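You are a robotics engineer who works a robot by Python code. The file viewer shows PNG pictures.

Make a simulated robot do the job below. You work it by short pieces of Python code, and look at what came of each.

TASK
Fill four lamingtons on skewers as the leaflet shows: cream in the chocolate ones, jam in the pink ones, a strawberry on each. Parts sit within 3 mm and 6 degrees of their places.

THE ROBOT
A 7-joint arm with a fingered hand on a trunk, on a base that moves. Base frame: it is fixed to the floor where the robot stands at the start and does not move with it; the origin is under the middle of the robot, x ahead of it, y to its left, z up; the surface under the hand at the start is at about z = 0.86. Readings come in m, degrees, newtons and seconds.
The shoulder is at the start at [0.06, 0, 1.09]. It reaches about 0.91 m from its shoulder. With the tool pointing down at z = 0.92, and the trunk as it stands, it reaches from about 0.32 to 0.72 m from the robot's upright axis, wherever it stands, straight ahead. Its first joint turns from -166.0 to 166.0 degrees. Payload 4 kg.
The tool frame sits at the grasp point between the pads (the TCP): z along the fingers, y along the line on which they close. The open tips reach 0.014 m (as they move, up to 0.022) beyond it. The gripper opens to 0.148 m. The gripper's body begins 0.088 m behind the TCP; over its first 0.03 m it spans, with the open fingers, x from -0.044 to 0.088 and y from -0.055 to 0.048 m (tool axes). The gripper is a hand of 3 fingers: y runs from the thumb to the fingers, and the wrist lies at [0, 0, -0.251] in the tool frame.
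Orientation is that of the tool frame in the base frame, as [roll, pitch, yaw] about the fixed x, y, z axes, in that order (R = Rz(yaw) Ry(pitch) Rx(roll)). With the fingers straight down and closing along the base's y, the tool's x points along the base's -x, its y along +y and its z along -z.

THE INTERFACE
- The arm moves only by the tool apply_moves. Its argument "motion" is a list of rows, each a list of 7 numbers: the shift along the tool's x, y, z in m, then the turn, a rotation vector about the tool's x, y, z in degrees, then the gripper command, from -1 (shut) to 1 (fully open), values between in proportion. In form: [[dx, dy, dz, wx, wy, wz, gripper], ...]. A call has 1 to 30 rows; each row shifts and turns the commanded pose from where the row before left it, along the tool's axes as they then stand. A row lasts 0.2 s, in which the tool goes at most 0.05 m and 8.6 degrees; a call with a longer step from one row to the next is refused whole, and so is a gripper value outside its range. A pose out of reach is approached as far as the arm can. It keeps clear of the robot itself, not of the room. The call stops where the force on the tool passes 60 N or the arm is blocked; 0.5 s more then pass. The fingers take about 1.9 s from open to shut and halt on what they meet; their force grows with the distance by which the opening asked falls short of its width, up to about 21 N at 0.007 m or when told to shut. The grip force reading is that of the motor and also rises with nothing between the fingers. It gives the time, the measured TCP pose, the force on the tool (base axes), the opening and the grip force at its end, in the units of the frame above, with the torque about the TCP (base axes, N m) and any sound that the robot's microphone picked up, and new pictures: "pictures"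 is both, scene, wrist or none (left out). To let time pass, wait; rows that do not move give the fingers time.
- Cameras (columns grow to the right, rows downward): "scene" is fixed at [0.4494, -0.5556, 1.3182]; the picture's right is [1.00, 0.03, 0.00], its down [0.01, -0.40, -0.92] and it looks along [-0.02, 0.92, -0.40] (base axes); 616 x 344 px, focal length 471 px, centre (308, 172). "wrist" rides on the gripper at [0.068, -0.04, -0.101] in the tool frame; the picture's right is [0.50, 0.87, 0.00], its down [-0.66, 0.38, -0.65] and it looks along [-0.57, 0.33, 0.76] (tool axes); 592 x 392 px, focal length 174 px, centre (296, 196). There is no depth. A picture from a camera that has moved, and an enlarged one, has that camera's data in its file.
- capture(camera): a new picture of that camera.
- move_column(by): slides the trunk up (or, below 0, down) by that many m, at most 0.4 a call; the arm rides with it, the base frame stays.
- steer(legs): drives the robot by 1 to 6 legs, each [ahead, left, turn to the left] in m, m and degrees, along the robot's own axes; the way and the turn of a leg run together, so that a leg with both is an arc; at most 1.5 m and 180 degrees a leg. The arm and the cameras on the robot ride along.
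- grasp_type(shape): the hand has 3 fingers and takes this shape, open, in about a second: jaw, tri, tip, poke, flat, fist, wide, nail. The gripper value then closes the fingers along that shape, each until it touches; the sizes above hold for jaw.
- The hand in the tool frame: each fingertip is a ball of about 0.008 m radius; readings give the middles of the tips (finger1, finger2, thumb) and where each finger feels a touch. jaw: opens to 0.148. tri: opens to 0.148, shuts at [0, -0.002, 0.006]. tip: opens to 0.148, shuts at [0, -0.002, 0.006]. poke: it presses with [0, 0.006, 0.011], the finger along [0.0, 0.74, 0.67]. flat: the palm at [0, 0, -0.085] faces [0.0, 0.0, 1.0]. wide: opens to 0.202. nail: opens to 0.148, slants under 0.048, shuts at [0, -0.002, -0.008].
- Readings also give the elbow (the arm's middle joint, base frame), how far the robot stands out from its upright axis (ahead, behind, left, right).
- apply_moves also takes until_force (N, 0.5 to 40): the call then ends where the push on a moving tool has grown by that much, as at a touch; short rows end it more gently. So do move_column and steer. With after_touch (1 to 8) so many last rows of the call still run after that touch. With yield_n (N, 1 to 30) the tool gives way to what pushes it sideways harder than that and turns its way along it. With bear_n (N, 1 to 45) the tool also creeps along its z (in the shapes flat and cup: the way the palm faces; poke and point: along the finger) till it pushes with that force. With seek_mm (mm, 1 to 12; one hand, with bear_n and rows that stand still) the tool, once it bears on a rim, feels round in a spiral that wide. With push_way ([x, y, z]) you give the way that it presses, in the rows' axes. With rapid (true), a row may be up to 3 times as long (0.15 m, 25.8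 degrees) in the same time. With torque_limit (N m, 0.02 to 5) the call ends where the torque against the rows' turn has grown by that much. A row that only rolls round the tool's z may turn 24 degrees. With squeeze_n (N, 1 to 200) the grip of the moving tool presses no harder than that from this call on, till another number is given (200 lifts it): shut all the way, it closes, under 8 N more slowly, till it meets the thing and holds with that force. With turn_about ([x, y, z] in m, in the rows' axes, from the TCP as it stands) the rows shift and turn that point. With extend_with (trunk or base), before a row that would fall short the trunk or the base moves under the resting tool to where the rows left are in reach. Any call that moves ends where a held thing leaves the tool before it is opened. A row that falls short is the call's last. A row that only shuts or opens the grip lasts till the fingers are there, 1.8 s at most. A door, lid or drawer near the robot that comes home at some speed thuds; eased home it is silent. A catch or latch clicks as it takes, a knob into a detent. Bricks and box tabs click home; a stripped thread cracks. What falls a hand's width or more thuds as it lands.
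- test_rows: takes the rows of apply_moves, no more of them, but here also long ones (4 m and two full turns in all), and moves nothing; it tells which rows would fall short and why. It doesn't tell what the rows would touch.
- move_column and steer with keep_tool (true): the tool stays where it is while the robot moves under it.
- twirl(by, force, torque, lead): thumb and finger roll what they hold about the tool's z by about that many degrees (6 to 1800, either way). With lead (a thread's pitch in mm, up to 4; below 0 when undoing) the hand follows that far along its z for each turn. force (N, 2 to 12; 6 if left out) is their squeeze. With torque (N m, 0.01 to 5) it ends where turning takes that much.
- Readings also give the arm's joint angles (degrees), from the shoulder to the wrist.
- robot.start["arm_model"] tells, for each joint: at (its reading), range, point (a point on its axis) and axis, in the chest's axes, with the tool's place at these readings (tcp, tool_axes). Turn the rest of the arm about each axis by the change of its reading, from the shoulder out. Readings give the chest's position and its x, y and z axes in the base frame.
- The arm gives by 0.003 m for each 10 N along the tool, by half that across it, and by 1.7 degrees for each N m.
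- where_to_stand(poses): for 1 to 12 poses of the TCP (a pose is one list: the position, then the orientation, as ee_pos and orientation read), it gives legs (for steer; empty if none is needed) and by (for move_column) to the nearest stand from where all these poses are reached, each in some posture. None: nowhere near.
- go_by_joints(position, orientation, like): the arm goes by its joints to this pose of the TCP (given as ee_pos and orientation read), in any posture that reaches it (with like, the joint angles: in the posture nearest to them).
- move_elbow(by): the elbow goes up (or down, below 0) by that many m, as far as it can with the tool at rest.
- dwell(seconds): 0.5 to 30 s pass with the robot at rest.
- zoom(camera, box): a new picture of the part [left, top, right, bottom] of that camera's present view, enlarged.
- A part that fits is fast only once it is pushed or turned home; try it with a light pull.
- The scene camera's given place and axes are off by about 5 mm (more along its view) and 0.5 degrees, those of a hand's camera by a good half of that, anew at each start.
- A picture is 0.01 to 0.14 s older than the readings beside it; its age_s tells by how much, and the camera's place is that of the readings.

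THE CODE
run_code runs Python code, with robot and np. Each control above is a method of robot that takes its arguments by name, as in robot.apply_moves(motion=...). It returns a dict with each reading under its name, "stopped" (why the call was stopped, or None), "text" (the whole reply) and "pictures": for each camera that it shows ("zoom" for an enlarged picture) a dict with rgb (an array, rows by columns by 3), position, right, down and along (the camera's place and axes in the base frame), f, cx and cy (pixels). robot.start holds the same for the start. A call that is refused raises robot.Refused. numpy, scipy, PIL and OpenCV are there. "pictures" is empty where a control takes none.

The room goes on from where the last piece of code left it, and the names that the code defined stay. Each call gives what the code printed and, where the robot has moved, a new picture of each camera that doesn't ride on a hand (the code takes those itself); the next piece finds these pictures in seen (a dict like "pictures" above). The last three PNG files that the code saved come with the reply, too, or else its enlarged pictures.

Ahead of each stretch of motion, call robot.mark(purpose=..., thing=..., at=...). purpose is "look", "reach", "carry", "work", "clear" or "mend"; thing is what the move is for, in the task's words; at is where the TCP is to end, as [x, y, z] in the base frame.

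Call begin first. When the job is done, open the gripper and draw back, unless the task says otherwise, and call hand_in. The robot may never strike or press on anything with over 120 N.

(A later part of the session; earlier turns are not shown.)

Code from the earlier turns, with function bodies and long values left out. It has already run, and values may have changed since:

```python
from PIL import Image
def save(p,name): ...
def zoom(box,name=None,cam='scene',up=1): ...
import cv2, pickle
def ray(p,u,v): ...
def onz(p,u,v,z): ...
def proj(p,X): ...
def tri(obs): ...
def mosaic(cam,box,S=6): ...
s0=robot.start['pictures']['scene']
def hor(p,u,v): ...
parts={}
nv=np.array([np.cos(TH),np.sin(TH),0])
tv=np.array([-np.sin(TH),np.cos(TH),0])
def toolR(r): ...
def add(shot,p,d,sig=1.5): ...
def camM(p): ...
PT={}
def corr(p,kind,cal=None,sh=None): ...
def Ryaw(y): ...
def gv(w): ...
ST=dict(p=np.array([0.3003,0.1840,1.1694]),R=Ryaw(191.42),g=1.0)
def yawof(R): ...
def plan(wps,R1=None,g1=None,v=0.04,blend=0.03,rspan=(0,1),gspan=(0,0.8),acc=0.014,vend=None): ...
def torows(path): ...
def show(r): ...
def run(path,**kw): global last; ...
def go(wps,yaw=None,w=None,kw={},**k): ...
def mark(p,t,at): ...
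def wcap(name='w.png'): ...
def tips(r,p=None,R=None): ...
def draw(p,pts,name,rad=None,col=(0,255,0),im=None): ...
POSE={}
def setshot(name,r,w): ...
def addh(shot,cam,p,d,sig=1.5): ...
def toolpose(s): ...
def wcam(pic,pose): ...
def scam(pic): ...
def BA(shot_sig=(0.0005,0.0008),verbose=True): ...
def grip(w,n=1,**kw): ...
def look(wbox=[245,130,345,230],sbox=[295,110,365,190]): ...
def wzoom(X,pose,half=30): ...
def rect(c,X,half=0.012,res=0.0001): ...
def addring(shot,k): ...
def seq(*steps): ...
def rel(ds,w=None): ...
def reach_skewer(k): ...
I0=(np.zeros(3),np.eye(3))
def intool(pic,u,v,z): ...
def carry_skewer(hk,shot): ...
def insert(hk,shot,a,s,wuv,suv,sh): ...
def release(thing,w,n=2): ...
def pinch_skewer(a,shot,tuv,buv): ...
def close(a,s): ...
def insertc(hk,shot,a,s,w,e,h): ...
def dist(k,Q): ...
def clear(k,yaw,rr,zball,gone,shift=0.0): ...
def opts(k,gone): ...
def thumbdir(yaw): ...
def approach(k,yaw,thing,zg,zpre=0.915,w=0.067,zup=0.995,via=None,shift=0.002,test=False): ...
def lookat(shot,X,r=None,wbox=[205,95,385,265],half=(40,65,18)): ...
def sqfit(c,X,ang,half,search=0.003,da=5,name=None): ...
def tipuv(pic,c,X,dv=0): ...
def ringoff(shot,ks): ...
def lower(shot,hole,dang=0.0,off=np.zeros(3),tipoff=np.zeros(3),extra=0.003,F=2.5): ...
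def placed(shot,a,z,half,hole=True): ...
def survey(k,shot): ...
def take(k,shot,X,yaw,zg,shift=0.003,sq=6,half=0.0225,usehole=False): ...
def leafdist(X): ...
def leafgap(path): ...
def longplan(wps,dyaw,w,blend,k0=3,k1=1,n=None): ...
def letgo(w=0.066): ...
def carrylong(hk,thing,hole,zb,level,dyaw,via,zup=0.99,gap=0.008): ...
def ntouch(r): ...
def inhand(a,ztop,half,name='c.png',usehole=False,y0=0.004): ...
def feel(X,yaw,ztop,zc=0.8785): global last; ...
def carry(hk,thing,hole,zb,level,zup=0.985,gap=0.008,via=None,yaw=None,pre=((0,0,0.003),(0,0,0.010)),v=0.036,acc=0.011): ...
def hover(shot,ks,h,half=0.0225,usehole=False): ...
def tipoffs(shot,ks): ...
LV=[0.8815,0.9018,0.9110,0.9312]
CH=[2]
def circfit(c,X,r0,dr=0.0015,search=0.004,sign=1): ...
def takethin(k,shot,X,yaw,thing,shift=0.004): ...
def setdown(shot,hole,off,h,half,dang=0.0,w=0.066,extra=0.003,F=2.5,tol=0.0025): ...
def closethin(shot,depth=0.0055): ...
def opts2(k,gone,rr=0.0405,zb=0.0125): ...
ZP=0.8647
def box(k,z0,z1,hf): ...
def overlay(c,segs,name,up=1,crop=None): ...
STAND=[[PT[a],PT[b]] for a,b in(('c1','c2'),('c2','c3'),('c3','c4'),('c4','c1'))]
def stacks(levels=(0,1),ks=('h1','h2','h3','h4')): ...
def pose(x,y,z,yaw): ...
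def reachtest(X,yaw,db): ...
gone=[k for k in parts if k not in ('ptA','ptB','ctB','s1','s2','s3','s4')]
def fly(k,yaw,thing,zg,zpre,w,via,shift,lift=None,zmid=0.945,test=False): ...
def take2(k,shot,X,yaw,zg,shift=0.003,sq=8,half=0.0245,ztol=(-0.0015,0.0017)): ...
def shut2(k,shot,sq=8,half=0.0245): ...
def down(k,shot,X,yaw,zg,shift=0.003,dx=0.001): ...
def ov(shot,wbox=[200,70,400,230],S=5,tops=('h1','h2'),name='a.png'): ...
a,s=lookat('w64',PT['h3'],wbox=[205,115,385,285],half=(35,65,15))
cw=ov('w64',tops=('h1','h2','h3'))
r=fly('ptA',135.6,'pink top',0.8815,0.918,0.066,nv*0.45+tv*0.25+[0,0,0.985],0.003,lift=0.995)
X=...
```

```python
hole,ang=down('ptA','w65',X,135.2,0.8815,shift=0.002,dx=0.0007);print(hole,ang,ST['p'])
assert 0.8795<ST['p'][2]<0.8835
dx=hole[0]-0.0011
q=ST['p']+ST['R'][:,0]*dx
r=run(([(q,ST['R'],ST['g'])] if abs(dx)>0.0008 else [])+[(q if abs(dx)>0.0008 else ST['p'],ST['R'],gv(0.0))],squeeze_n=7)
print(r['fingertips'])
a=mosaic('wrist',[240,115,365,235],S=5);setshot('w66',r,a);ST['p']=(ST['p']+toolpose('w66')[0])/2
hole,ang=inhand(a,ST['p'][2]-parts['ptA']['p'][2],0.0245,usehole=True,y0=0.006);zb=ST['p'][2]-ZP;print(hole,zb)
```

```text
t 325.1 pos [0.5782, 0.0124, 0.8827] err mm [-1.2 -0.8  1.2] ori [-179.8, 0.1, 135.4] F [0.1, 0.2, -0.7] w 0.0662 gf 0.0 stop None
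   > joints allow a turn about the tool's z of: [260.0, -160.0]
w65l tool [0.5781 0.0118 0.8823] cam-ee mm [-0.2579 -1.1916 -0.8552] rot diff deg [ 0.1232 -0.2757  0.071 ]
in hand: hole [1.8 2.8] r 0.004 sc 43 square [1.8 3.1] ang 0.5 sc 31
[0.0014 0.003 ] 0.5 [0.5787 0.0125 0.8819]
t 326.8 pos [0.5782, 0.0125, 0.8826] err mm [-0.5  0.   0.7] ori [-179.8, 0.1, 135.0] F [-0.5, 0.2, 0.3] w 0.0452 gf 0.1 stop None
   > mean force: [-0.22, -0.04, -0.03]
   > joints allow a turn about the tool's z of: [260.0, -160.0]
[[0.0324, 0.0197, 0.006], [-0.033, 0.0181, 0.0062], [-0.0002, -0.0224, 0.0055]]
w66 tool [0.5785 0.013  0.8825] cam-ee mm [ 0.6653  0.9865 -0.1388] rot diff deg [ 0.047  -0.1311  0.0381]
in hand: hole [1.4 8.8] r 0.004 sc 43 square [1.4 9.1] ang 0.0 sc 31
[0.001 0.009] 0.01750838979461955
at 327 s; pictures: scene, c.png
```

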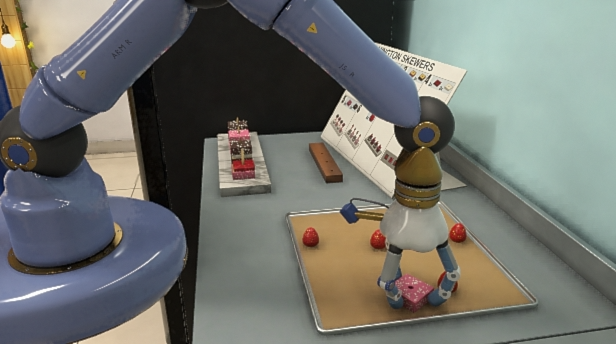

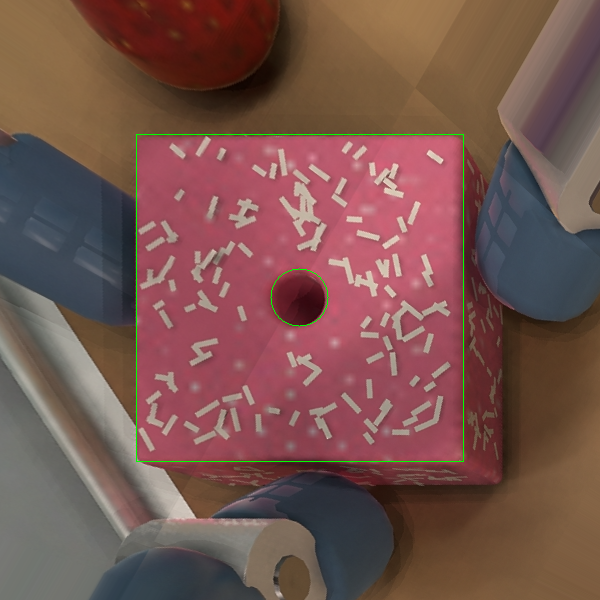

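```python
r=grip(0.0,n=1,squeeze_n=10);print(r['fingertips'])
a=mosaic('wrist',[240,115,365,235],S=5);setshot('w67',r,a);ST['p']=(ST['p']+toolpose('w67')[0])/2
hole,ang=inhand(a,ST['p'][2]-parts['ptA']['p'][2],0.0245,usehole=True,y0=0.011);zb=ST['p'][2]-ZP;print(hole,zb)
```

```text
t 327.5 pos [0.5782, 0.0125, 0.8826] err mm [-0.4 -0.2  0.4] ori [-179.8, 0.1, 135.0] F [0.7, 0.4, -0.5] w 0.0354 gf 0.1 stop None
   > mean force: [-0.23, -0.02, -0.07]
   > joints allow a turn about the tool's z of: [260.0, -160.0]
[[0.0324, 0.0197, 0.006], [-0.033, 0.0181, 0.0062], [0.0003, -0.0128, 0.006]]
w67 tool [0.5785 0.013  0.8826] cam-ee mm [ 0.5633  0.9862 -0.0403] rot diff deg [ 0.047  -0.1289  0.0376]
in hand: hole [ 0.8 16.8] r 0.0038 sc 18 square [ 1.1 18. ] ang 0.0 sc 31
[0.0004 0.017 ] 0.017694129020951577
at 327 s; pictures: scene, c.png
```

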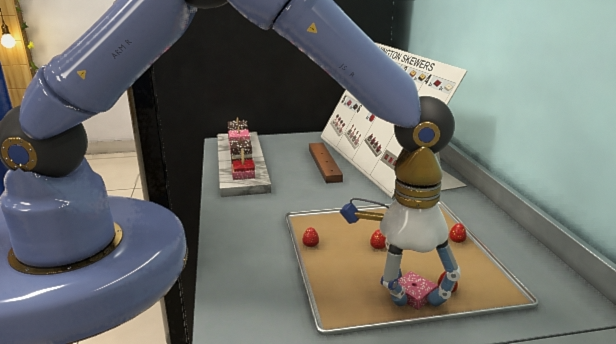

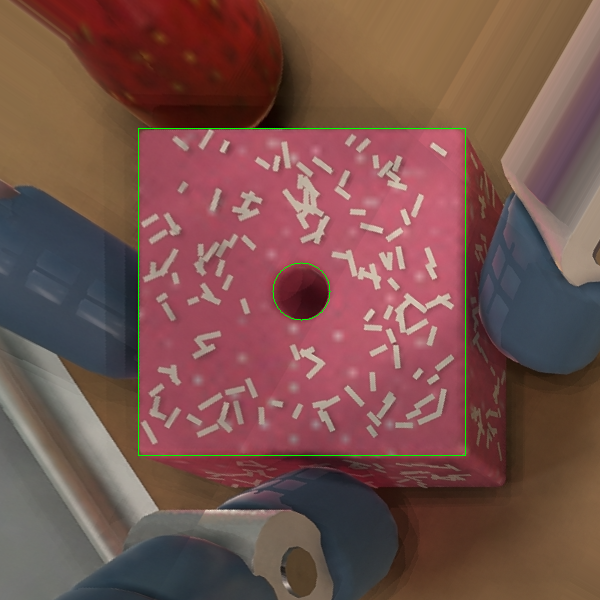

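```python
q=ST['p']+ST['R'][:,1]*0.0135
mark('mend','pink top',q)
p0=ST['p'].copy();R0_=ST['R']
r=run([(p0,R0_,gv(0.066)),(p0+(q-p0)*0.5,R0_,gv(0.066)),(q,R0_,gv(0.066)),(q,R0_,gv(0.066)),(q,R0_,gv(0.0))],squeeze_n=9)
print(r['fingertips'])
a=mosaic('wrist',[240,115,385,235],S=5);setshot('w68',r,a);ST['p']=(ST['p']+toolpose('w68')[0])/2
hole,ang=inhand(a,ST['p'][2]-parts['ptA']['p'][2],0.0245,usehole=True,y0=0.008);zb=ST['p'][2]-ZP;print(hole,zb);save(a,'a.png')
```

```text
t 330.9 pos [0.5877, 0.0222, 0.8818] err mm [-0.4 -0.2 -0.6] ori [-179.8, 0.1, 135.0] F [0.4, 0.6, 0.0] w 0.041 gf 0.0 stop None
   > mean force: [-0.03, 0.04, 0.24]
   > joints allow a turn about the tool's z of: [260.0, -160.0]
[[0.0324, 0.0197, 0.006], [-0.0324, 0.0185, 0.0059], [0.0002, -0.0185, 0.0067]]
w68 tool [0.5872 0.0224 0.8824] cam-ee mm [-0.9763  0.468   1.2092] rot diff deg [-0.0061 -0.1887  0.0806]
in hand: hole [ 0.8 11.6] r 0.004 sc 43 square [ 0.8 11.9] ang -1.5 sc 32
[0.0004 0.0118] 0.01769937562700641
at 331 s; pictures: scene, c.png, a.png
```

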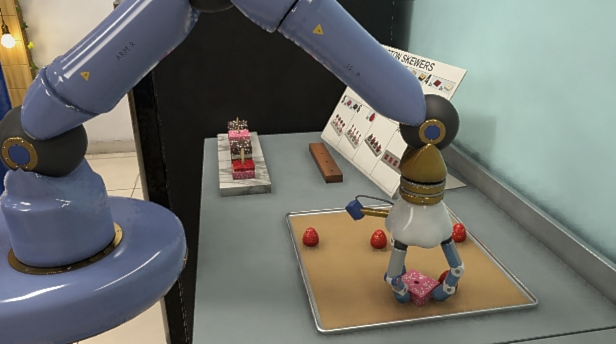

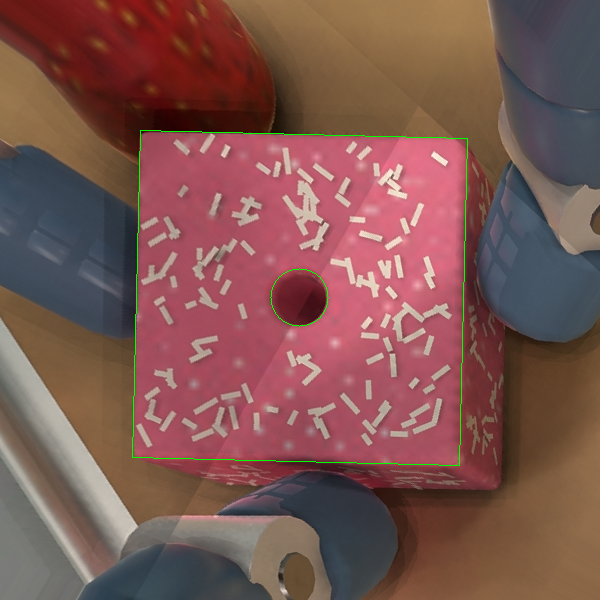

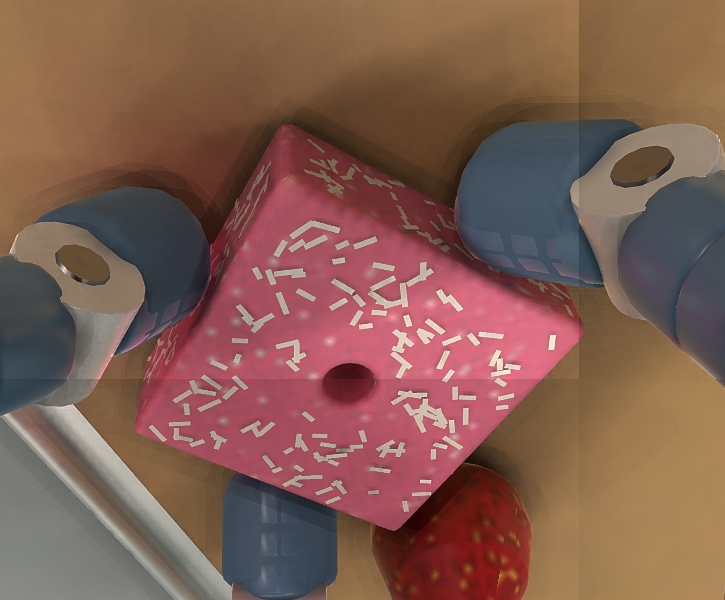

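```python
p0=ST['p'].copy();R0_=ST['R'];x_=R0_[:,0];dz=np.array([0,0,-1.0])
mark('mend','pink top',p0+x_*0.013+dz*0.0024)
path=[(p0+x_*0.004,R0_,gv(0.021)),(p0+x_*0.009,R0_,gv(0.021)),(p0+x_*0.013+dz*0.0005,R0_,gv(0.021)),(p0+x_*0.013+dz*0.0014,R0_,gv(0.0)),(p0+x_*0.013+dz*0.0024,R0_,gv(0.0))]
r=run(path,squeeze_n=8);print(r['fingertips'])
a=mosaic('wrist',[240,115,385,245],S=5);setshot('w69',r,a);ST['p']=(ST['p']+toolpose('w69')[0])/2
save(a,'a.png')
hole,ang=inhand(a,ST['p'][2]-parts['ptA']['p'][2],0.0245,usehole=True,y0=0.014);zb=ST['p'][2]-ZP;print(hole,zb)
```

```text
t 332.7 pos [0.579, 0.0302, 0.8805] err mm [ 0.6 -1.4  0.5] ori [-179.8, 0.1, 135.0] F [-1.3, -0.4, 1.5] w 0.0387 gf 8.0 stop None
   > touch: [[0.0251, 0.0169, 0.0047], [-0.0247, 0.0172, 0.0052], [0.0001, -0.0087, 0.0046]]
   > joints allow a turn about the tool's z of: [260.0, -160.0]
[[0.0308, 0.0164, 0.005], [-0.0307, 0.0172, 0.0046], [0.0002, -0.0152, 0.0047]]
w69 tool [0.5786 0.0311 0.88  ] cam-ee mm [-0.8784  1.8516 -1.0096] rot diff deg [ 0.0906 -0.1868  0.0781]
in hand: hole [ 1.6 14.2] r 0.004 sc 42 square [ 1.3 14.2] ang -0.5 sc 30
[0.0012 0.0144] 0.015297283485817159
at 333 s; pictures: scene, a.png, c.png
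```

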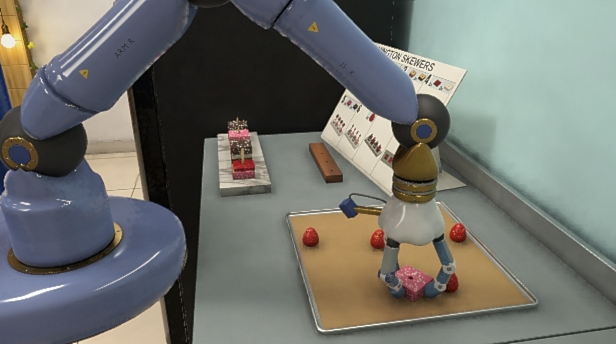

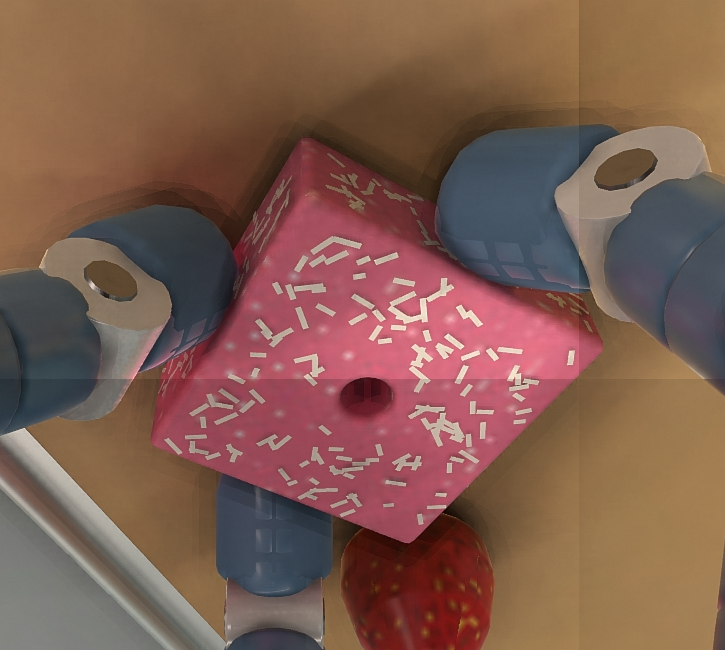

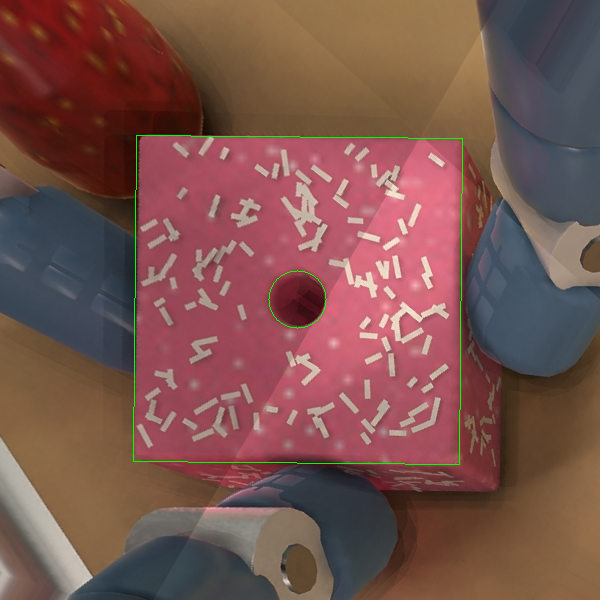

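```python
zb=0.0162
r=carry('h4','pink top',hole,zb,LV[2],via=nv*0.46+tv*0.22+[0,0,0.985])
hole,ang,off=hover('w70',[],0.019,0.0245,True)
cw=ov('w70',tops=('h1','h2','h3'))
```

```text
t 337.3 pos [0.2838, 0.4084, 0.9663] err mm [ 0.6 -0.2 -3.1] ori [-179.9, 0.0, -168.0] F [-0.4, 0.0, -0.2] w 0.0381 gf 8.0 stop None
   > touch: [[0.0248, 0.0165, 0.0059], [-0.0249, 0.0168, 0.0054], [0.0007, -0.0092, 0.0046]]
   > joints allow a turn about the tool's z of: [270.0, -180.0]
w70 tool [0.2839 0.4096 0.9668] cam-ee mm [0.2351 2.3238 1.0032] rot diff deg [ 0.0247 -0.1179 -0.0084]
in hand: hole [ 2.4 14.4] r 0.0038 sc 47 square [ 2.4 13.5] ang -2.0 sc 27
at 337 s; pictures: scene, b.png, c.png, a.png
```

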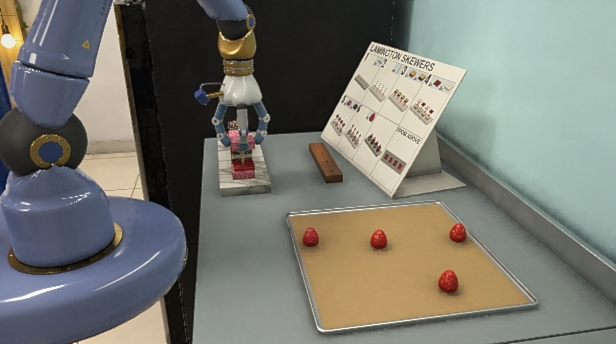

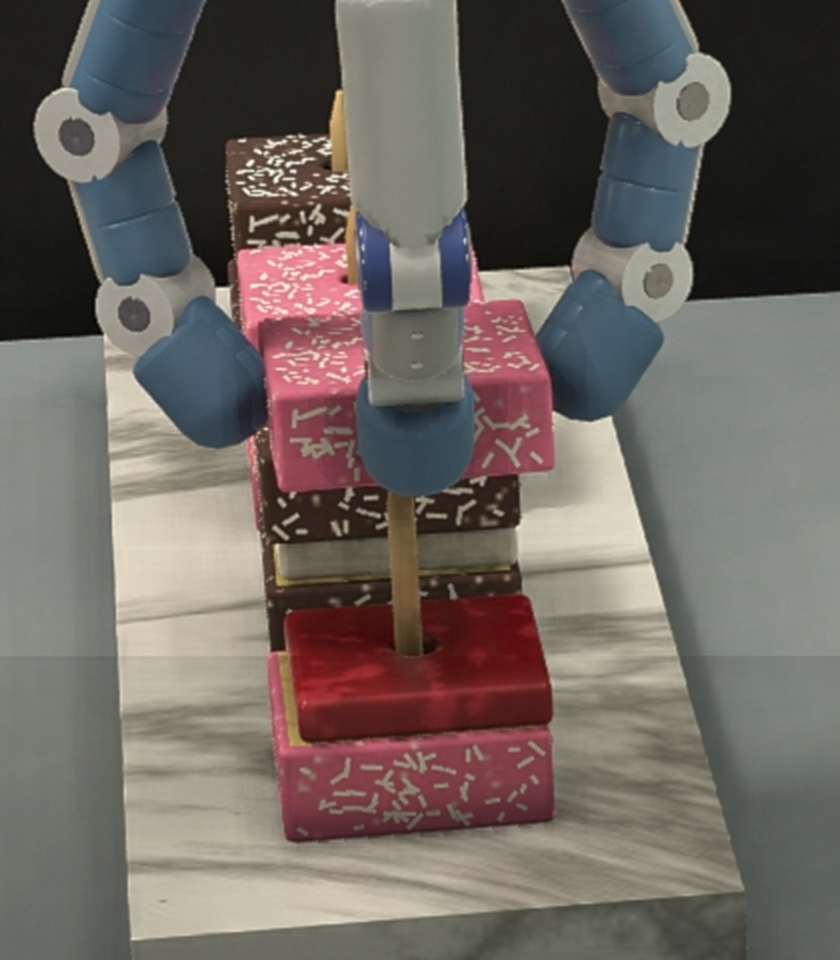

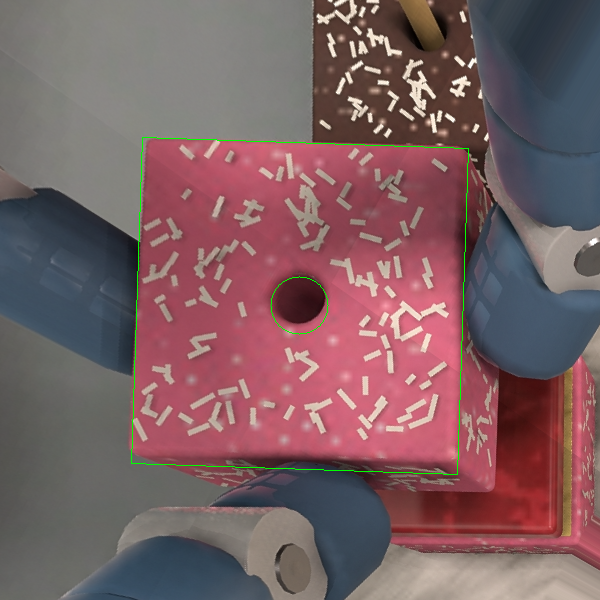

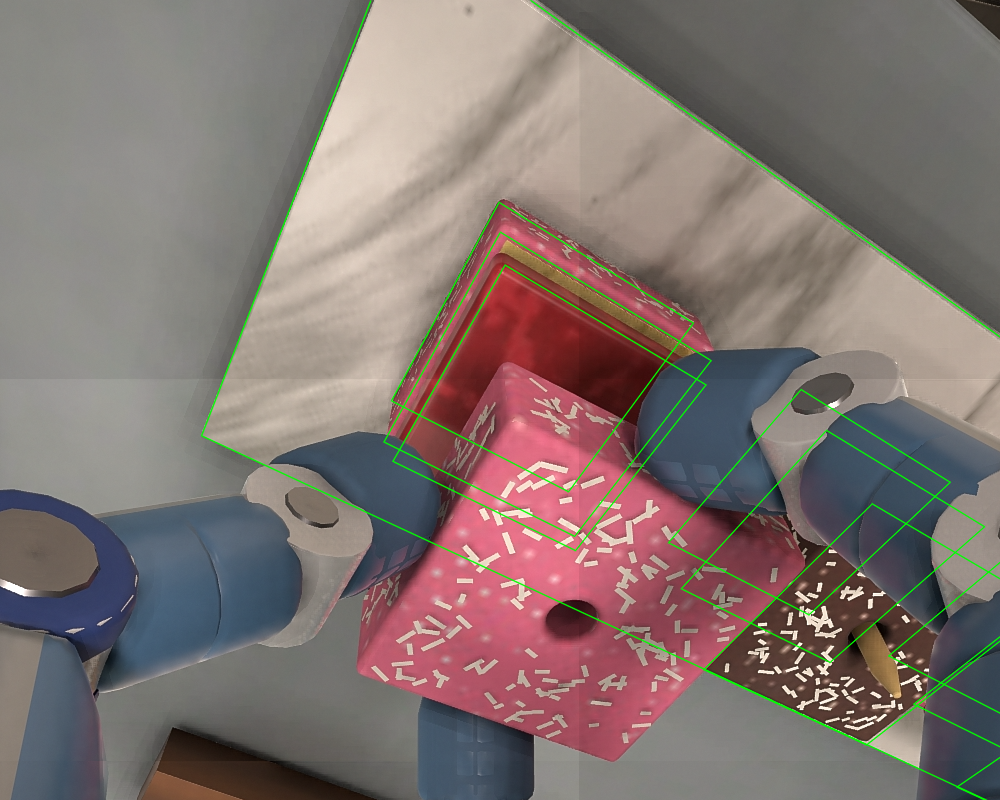

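```python
r=lower('w70',np.array([0.0017,0.0146]),dang=-1.0,tipoff=np.array([-0.0008,0,0]))
a,s=lookat('w71',PT['h4'],wbox=[205,115,385,285],half=(35,65,15))
placed('w71',a,0.9290,0.0245);cw=ov('w71',tops=('h1','h2','h3','h4'))
```

```text
shift mm [-0.4565 -1.102 ] final z 0.9272
t 340.3 pos [0.2822, 0.4082, 0.9268] err mm [0. 0. 0.] ori [-179.9, 0.2, -168.9] F [0.5, 0.3, 0.4] w 0.0376 gf 8.5 stop stopped in row 12: the force on the tool changed by as much as was asked; the commanded pose now lies on the row's line, as far along as the tool got
   > touch: [[0.0252, 0.0164, 0.0047], [-0.0254, 0.0167, 0.0049], [0.0005, -0.008, 0.0051]]
   > joints allow a turn about the tool's z of: [270.0, -180.0]
   > stopped in row 12: the force on the tool changed by as much as was asked; the commanded pose now lies on the row's line, as far along as the tool got
underside above its level, mm: -0.40000000000006697
w71 tool [0.2822 0.4081 0.9268] cam-ee mm [ 0.0093 -0.1111  0.0927] rot diff deg [-0.091   0.0709  0.0485]
placed: off mm [-1.2 -0.3] angle off 0.5 score 31
at 340 s; pictures: scene, b.png, a.png
```

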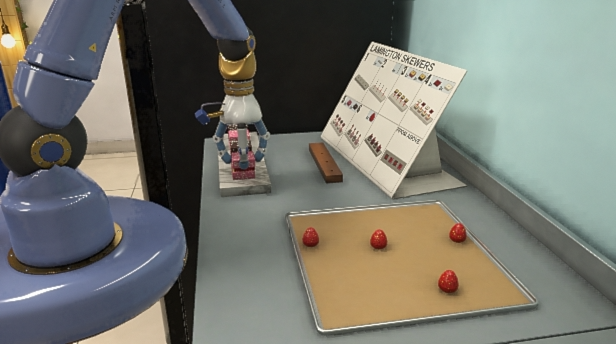

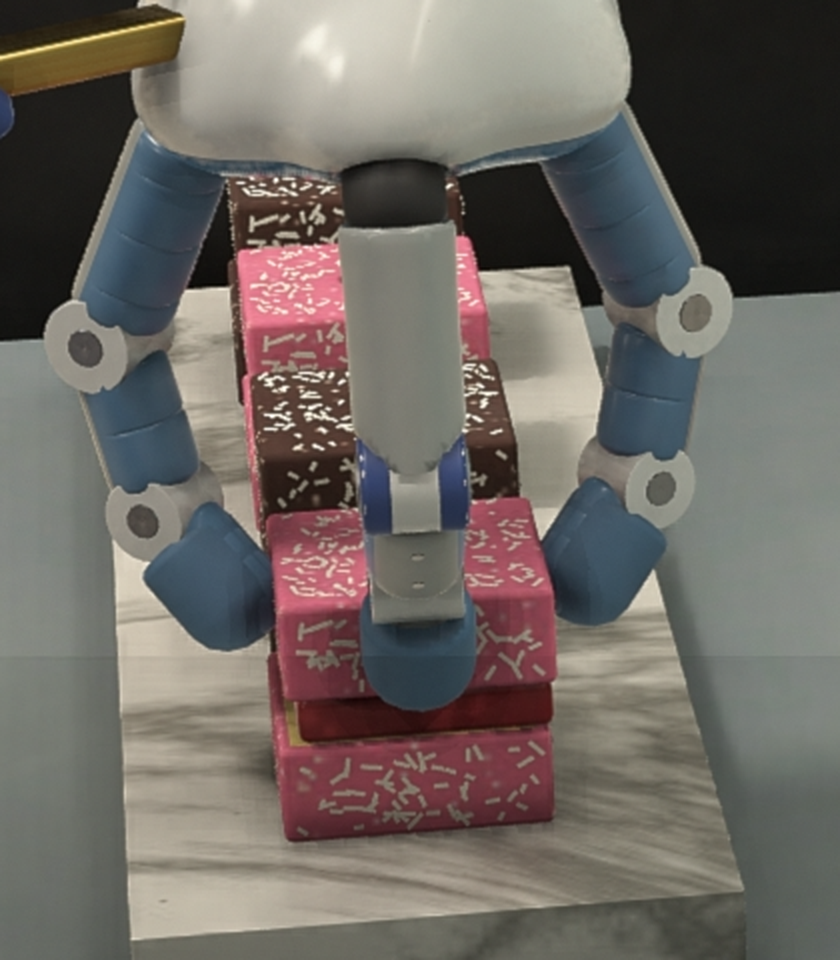

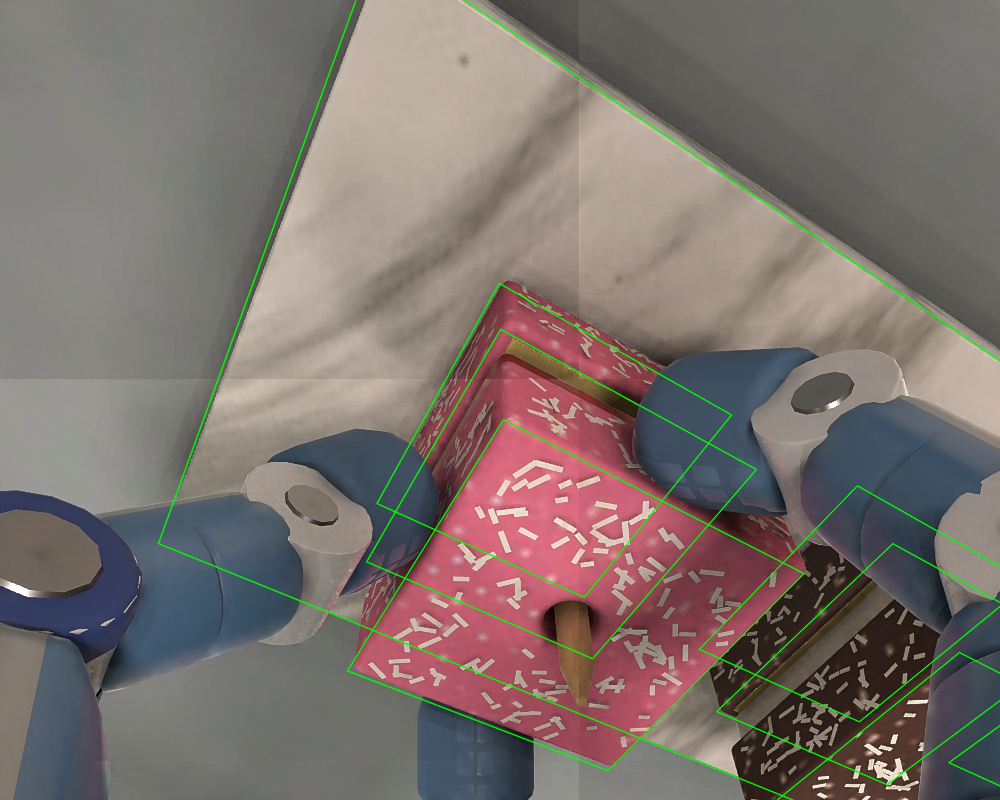

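```python
ST['p']=toolpose('w71')[0].copy()
r=letgo(0.064);gone.append('ptA')
z=mosaic('scene',[315,35,475,200],S=6);save(z,'a.png')
SS={}
ims=[]
for k in ('s1','s2','s3','s4'):
    u,v=proj(scam(s0),parts[k]['p']+[0,0,0.005]);SS[k]=mosaic('scene',[int(u)-20,int(v)-20,int(u)+20,int(v)+20]);ims.append(cv2.resize(SS[k]['rgb'],None,fx=2,fy=2,interpolation=cv2.INTER_CUBIC))
Image.fromarray(np.vstack([np.hstack(ims[:2]),np.hstack(ims[2:])])).save('b.png')
print(I0 if not isinstance(I0,str) else (I0,POSE[I0]))
```

```text
t 342.1 pos [0.2823, 0.4082, 0.9265] err mm [ 0.1  0.1 -0.3] ori [-179.9, 0.1, -168.9] F [0.0, -0.4, 0.1] w 0.066 gf 0.0 stop None
   > mean force: [-0.04, -0.27, 0.33]
   > joints allow a turn about the tool's z of: [270.0, -180.0]
(array([0., 0., 0.]), array([[1., 0., 0.],
       [0., 1., 0.],
       [0., 0., 1.]]))
at 342 s; pictures: scene, a.png, b.png
```

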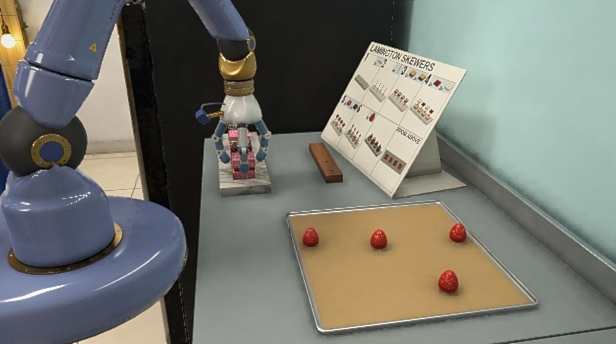

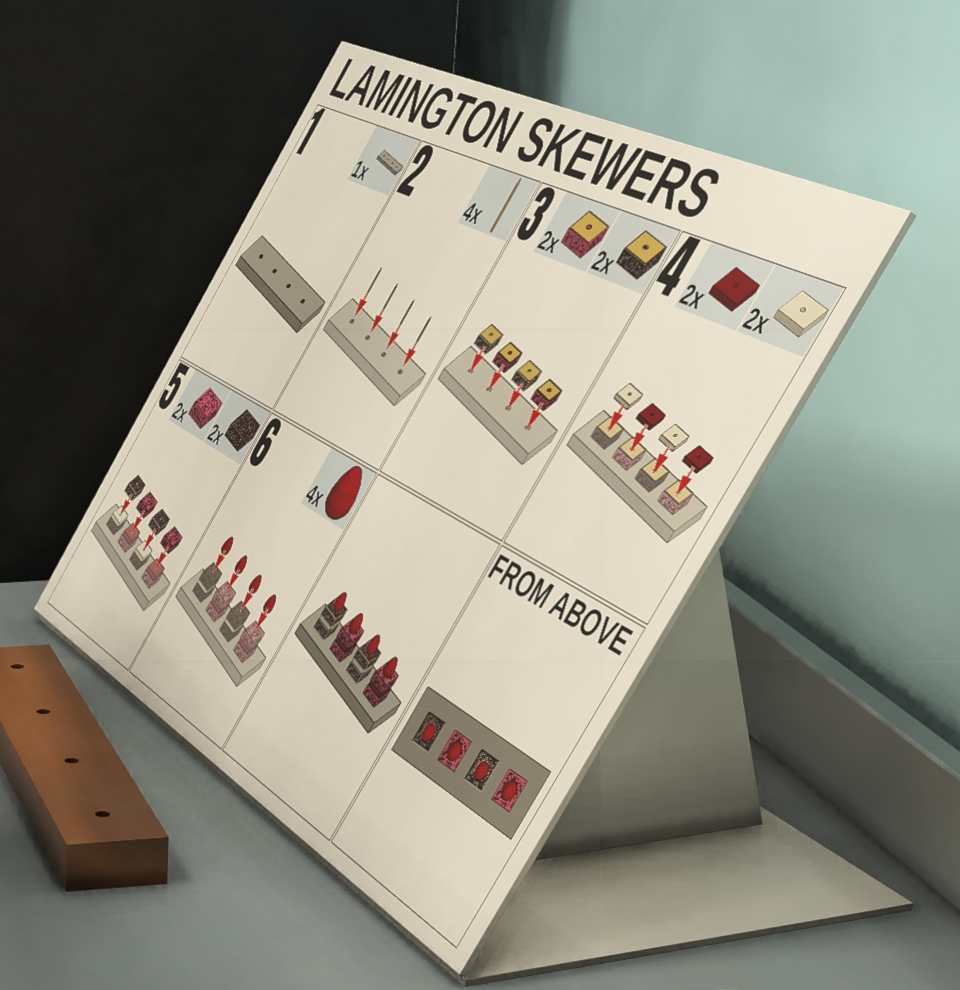

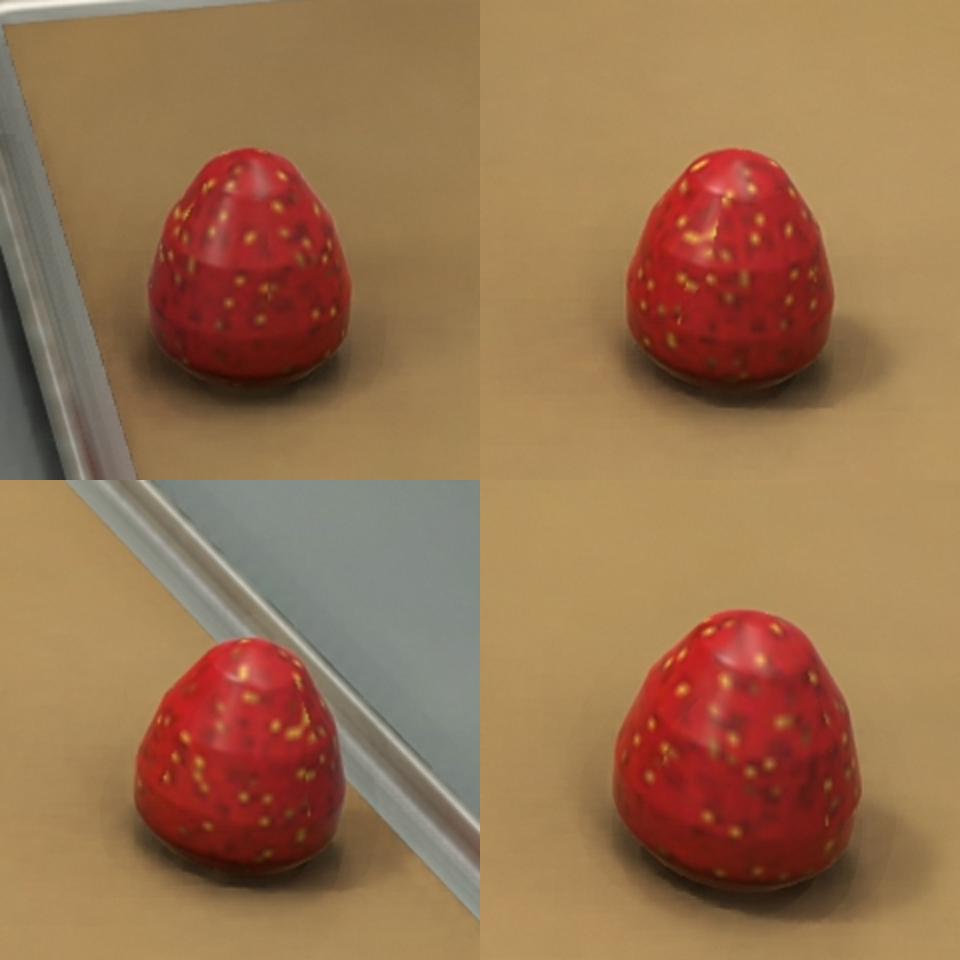

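```python
from scipy.optimize import least_squares
import cv2
TH=np.radians(np.arange(0,360,5));DIRS=np.stack([np.cos(TH),np.sin(TH)],1)
def redmask(im,seed):
    f=cv2.GaussianBlur(im.astype(float),(0,0),0.8)+4
    m=((f[...,0]/f[...,1]>2.1)&(f[...,0]/f[...,2]>1.8)&(f[...,0]>22)).astype(np.uint8)
    m=cv2.morphologyEx(m,cv2.MORPH_CLOSE,np.ones((5,5),np.uint8));m=cv2.morphologyEx(m,cv2.MORPH_OPEN,np.ones((3,3),np.uint8))
    n,lab,st,cen=cv2.connectedComponentsWithStats(m);d=[np.linalg.norm(cen[i]-seed)+(1e5 if st[i,4]<1500 else 0) for i in range(1,n)]
    return lab==1+int(np.argmin(d))
def support(P): return (P@DIRS.T).max(0)
PH=np.radians(np.arange(0,360,6))
def berry(B,zs,rs,ax=np.array([0,0,1.0])):
    ax=ax/np.linalg.norm(ax);e1=np.cross(ax,[0,1,0]);e1/=np.linalg.norm(e1);e2=np.cross(ax,e1)
    return np.concatenate([B+ax*z+r*(np.cos(PH)[:,None]*e1+np.sin(PH)[:,None]*e2) for z,r in zip(zs,rs)])
ks=('s1','s2','s3','s4');MEAS={}
for k in ks:
    m=redmask(SS[k]['rgb'],np.array([120,130]));yy,xx=np.nonzero(m);MEAS[k]=support(np.stack([xx+.5,yy+.5],1))+0.5
def res(x):
    zs=np.r_[0,x[8:13]]/1000;rs=x[13:19]/1000;o=[]
    for i,k in enumerate(ks):
        o.append(support(proj(scam(SS[k]),berry(np.r_[x[2*i:2*i+2]/1000,ZP-0.001],zs,rs)))-MEAS[k])
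    return np.r_[np.concatenate(o),(x[8:19]-x0[8:19])*0.3,(x[:8]-x0[:8])*0.3]
x0=np.r_[np.concatenate([parts[k]['p'][:2]*1000 for k in ks]),[4,11,20,28,33],[9,13.5,15,13,8,3]]
sol=least_squares(res,x0,diff_step=1e-4,loss='soft_l1');print(np.round(sol.x[:8]-x0[:8],1),np.round(sol.x[8:],1),np.std(res(sol.x)))
BZ=np.r_[0,sol.x[8:13]]/1000;BR=sol.x[13:19]/1000
for k in ks:
    print(k,[(y,round(clear(k,y,0.031,0.012,gone)[1]*1000)) for y in (72,102,132,162,192,222)])
```

```text
[ 0.7  0.3  0.7  0.3  0.6 -0.1  1.6  0.3] [ 3.1  9.6 19.9 29.3 31.3 10.1 13.7 14.8 12.4  7.1  4.5] 0.3538647683124121
s1 [(72, -6), (102, -11), (132, -6), (162, 5), (192, -6), (222, -11)]
s2 [(72, 110), (102, 106), (132, 104), (162, 108), (192, 110), (222, 106)]
s3 [(72, -1), (102, 10), (132, -1), (162, -5), (192, -1), (222, 10)]
s4 [(72, 21), (102, 25), (132, 36), (162, 25), (192, 21), (222, 25)]
at 342 s; pictures: none, as the robot has not moved
```

```python
for i,k in enumerate(ks): parts[k]['p']=np.r_[sol.x[2*i:2*i+2]/1000,parts[k]['p'][2]]
def berryfit(c,B0,free=(0,1),name='c.png',excl=None):
    """silhouette fit; only outline points next to non-finger background count"""
    m=redmask(c['rgb'],proj(c,B0+[0,0,0.015]));f=c['rgb'].astype(int)
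    blue=cv2.dilate(((f[...,2]>f[...,0]-12)&(f[...,2]>f[...,1]-2)&(f[...,2]>f[...,0]*0.9)).astype(np.uint8),np.ones((19,19),np.uint8))>0
    cnt=max(cv2.findContours(m.astype(np.uint8),cv2.RETR_EXTERNAL,cv2.CHAIN_APPROX_NONE)[0],key=len)[:,0]
    P=cnt[~blue[cnt[:,1],cnt[:,0]]][::3]+0.5
    def model(x):
        v=np.zeros(5);v[list(free)]=x;return B0+v[:3]/1000,np.array([np.radians(v[3]),np.radians(v[4]),1.0])
    def rs(x):
        B,ax=model(x);h=support(proj(c,berry(B,BZ,BR,ax)));return np.r_[(P@DIRS.T-h).max(1)+0.5,0.3*x]
    s=least_squares(rs,np.full(len(free),0.01),diff_step=None,x_scale=1.0,loss='cauchy',f_scale=2.0,jac='3-point')
    B,ax=model(s.x);im=c['rgb'].copy();H=cv2.convexHull(((proj(c,berry(B,BZ,BR,ax))-.5)*16).astype(np.int32));cv2.polylines(im,[H],True,(0,255,0),1,cv2.LINE_AA,4)
    for p in P: im[int(p[1]),int(p[0])]=(255,255,0)
    if name: Image.fromarray(im).save(name)
    print('berry base',np.round(B,4),'shift',np.round(s.x,1),'median res px',round(float(np.median(np.abs(rs(s.x)))),2));return B,ax
r=fly('s2',132,'strawberry',0.8815,0.918,0.046,np.array([0.40,0.31,0.975]),0.0,lift=0.985)
if r:
    a,s=lookat('w72',parts['s2']['p'],wbox=[225,95,365,225],half=(40,65,18))
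    B,ax=berryfit(wcam(a,'w72'),np.r_[parts['s2']['p'][:2],ZP-0.001],free=(0,1));B2,ax=berryfit(wcam(a,'w72'),np.r_[parts['s2']['p'][:2],ZP-0.001],free=(0,1,2),name=None)
```

```text
15 every row is in reach
fingertips at the last pose, as now bent (base frame): [[0.548, 0.199, 0.912], [0.595, 0.146, 0.912], [0.527, 0.131, 0.913]] leaflet gap 0.145
t 345.4 pos [0.5555, 0.1587, 0.9167] err mm [ 0.4 -0.  -1.3] ori [-179.9, -0.1, 132.2] F [0.8, 0.6, -1.2] w 0.0467 gf 0.1 stop None
   > joints allow a turn about the tool's z of: [240.0, -180.0]
[[0.027, 0.0156, 0.0066], [-0.0271, 0.0161, 0.0061], [0.0002, -0.0317, 0.0056]] [1.5, 36.2, 1.8, 92.3, -1.3, 51.7, -30.0]
w72 tool [0.5557 0.1588 0.9177] cam-ee mm [0.3759 0.281  1.9538] rot diff deg [ 0.0716 -0.0873 -0.1258]
berry base [0.5538 0.1593 0.8637] shift [-1.3  0.6] median res px 0.63
berry base [0.554  0.1593 0.8633] shift [-1.1  0.5 -0.4] median res px 0.74
at 345 s; pictures: scene, a.png, b.png, c.png
```

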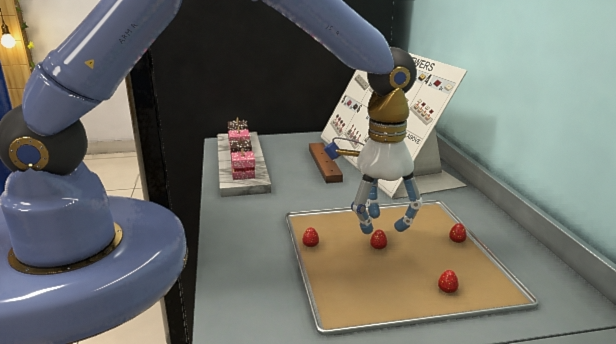

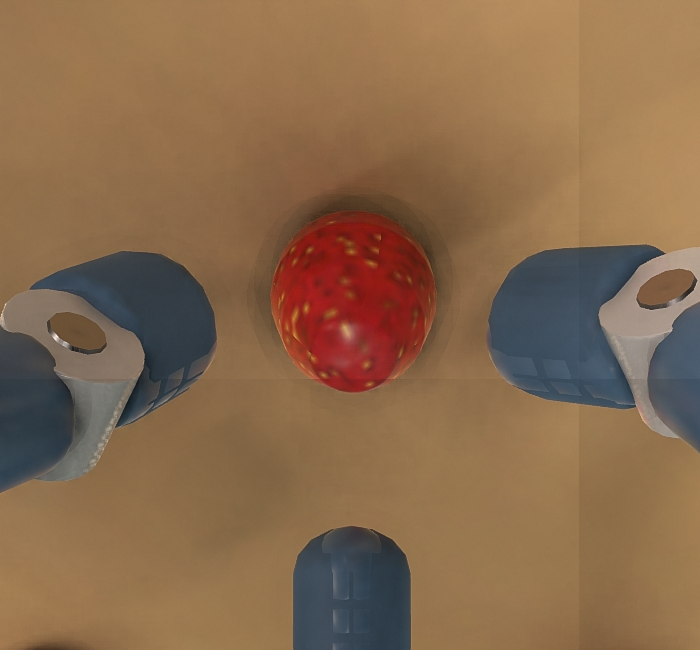

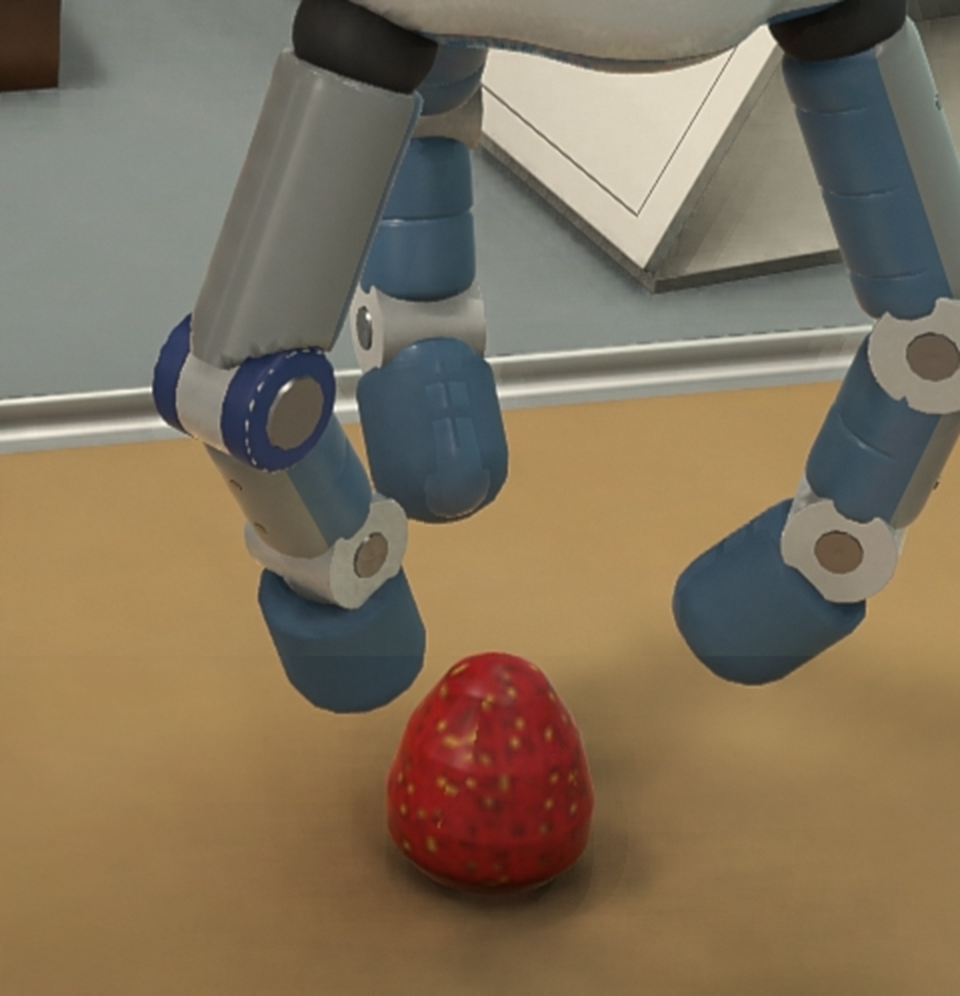

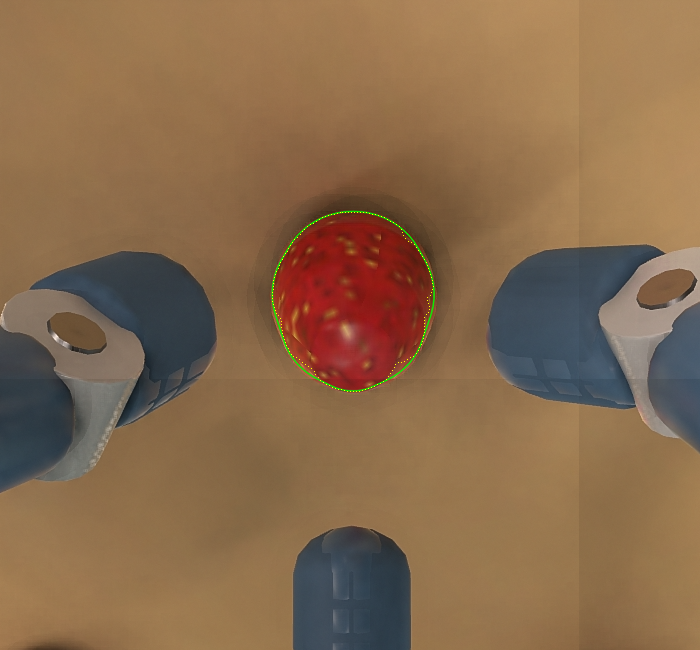

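```python
def bdown(shot,B,yaw,zg=0.8812):
    ST['p']=(toolpose(shot)[0]+ST['p'])/2;X=B-Ryaw(yaw)[:,0]*0.0005
    r=go([[X[0],X[1],zg+0.022],[X[0],X[1],zg]],yaw=yaw,rspan=(0,0.3),v=0.008,acc=0.006,blend=0.005,kw=dict(until_force=3));assert not r['stopped']
    a=mosaic('wrist',[240,115,355,235],S=5);setshot(shot+'l',r,a);ST['p']=(ST['p']+toolpose(shot+'l')[0])/2
    return bhand(a,ST['p'][2]-ZP+0.001,free=(0,1))
FL=(np.zeros(3),np.diag([-1.0,1,-1]))
def bhand(a,zb,free=(0,1,2),name='c.png'):
    """berry in the tool frame: base x, y, depth under the TCP, and the axis' lean"""
    B,ax=berryfit(wcam(a,FL),np.array([0,0,-zb]),free=free,name=name);return np.array([-B[0],B[1],-B[2]]),ax*[-1,1,-1]
b,ax=bdown('w72',B,132);print(b,ST['p'])
if np.linalg.norm(b[:2]-[0.0008,0])<0.002:
    r=grip(0.0,n=1,squeeze_n=5);print(r['fingertips'])
    a,s=lookat('w73',parts['s2']['p'],wbox=[240,115,355,235],half=(30,35,18))
    b,ax=bhand(a,0.0175);print(b);print(bhand(a,0.0175,free=(0,1,2,3,4),name=None))
```

```text
t 347.4 pos [0.5548, 0.1578, 0.8811] err mm [ 0.6 -1.2 -0.1] ori [-180.0, -0.1, 132.2] F [-0.1, 0.2, 0.7] w 0.0467 gf 0.1 stop None
   > joints allow a turn about the tool's z of: [240.0, -180.0]
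w72l tool [0.5551 0.1576 0.8816] cam-ee mm [ 0.5778 -0.4532  1.0122] rot diff deg [-0.1269 -0.1597 -0.0911]
berry base [-0.0015  0.0005 -0.0177] shift [-1.5  0.5] median res px 1.12
[0.0015 0.0005 0.0177] [0.5546 0.1583 0.8814]
t 349.1 pos [0.5548, 0.1579, 0.8808] err mm [ 0.2 -0.4 -0.6] ori [-180.0, -0.1, 132.2] F [-0.4, -1.0, -0.4] w 0.0276 gf 5.1 stop None
   > mean force: [-0.09, -0.04, 0.21]
   > touch: [[0.0143, 0.0053, 0.0058], [-0.0116, 0.0061, 0.0048], [-0.0006, -0.0156, 0.0062]]
   > joints allow a turn about the tool's z of: [240.0, -180.0]
[[0.0174, 0.0097, 0.0054], [-0.0158, 0.0084, 0.0045], [0.0005, -0.0222, 0.0062]]
w73 tool [0.5551 0.1577 0.8813] cam-ee mm [ 0.5906 -0.4525  0.9216] rot diff deg [-0.1259 -0.1743 -0.0913]
berry base [ 0.0006 -0.0007 -0.0211] shift [ 0.6 -0.7 -3.6] median res px 1.6
[-0.0006 -0.0007  0.0211]
berry base [ 0.0001 -0.001  -0.0206] shift [ 0.1 -1.  -3.1  1.2  0.5] median res px 1.31
(array([-0.0001, -0.001 ,  0.0206]), array([-0.0213,  0.0079, -1.    ]))
at 349 s; pictures: scene, a.png, b.png, c.png
```

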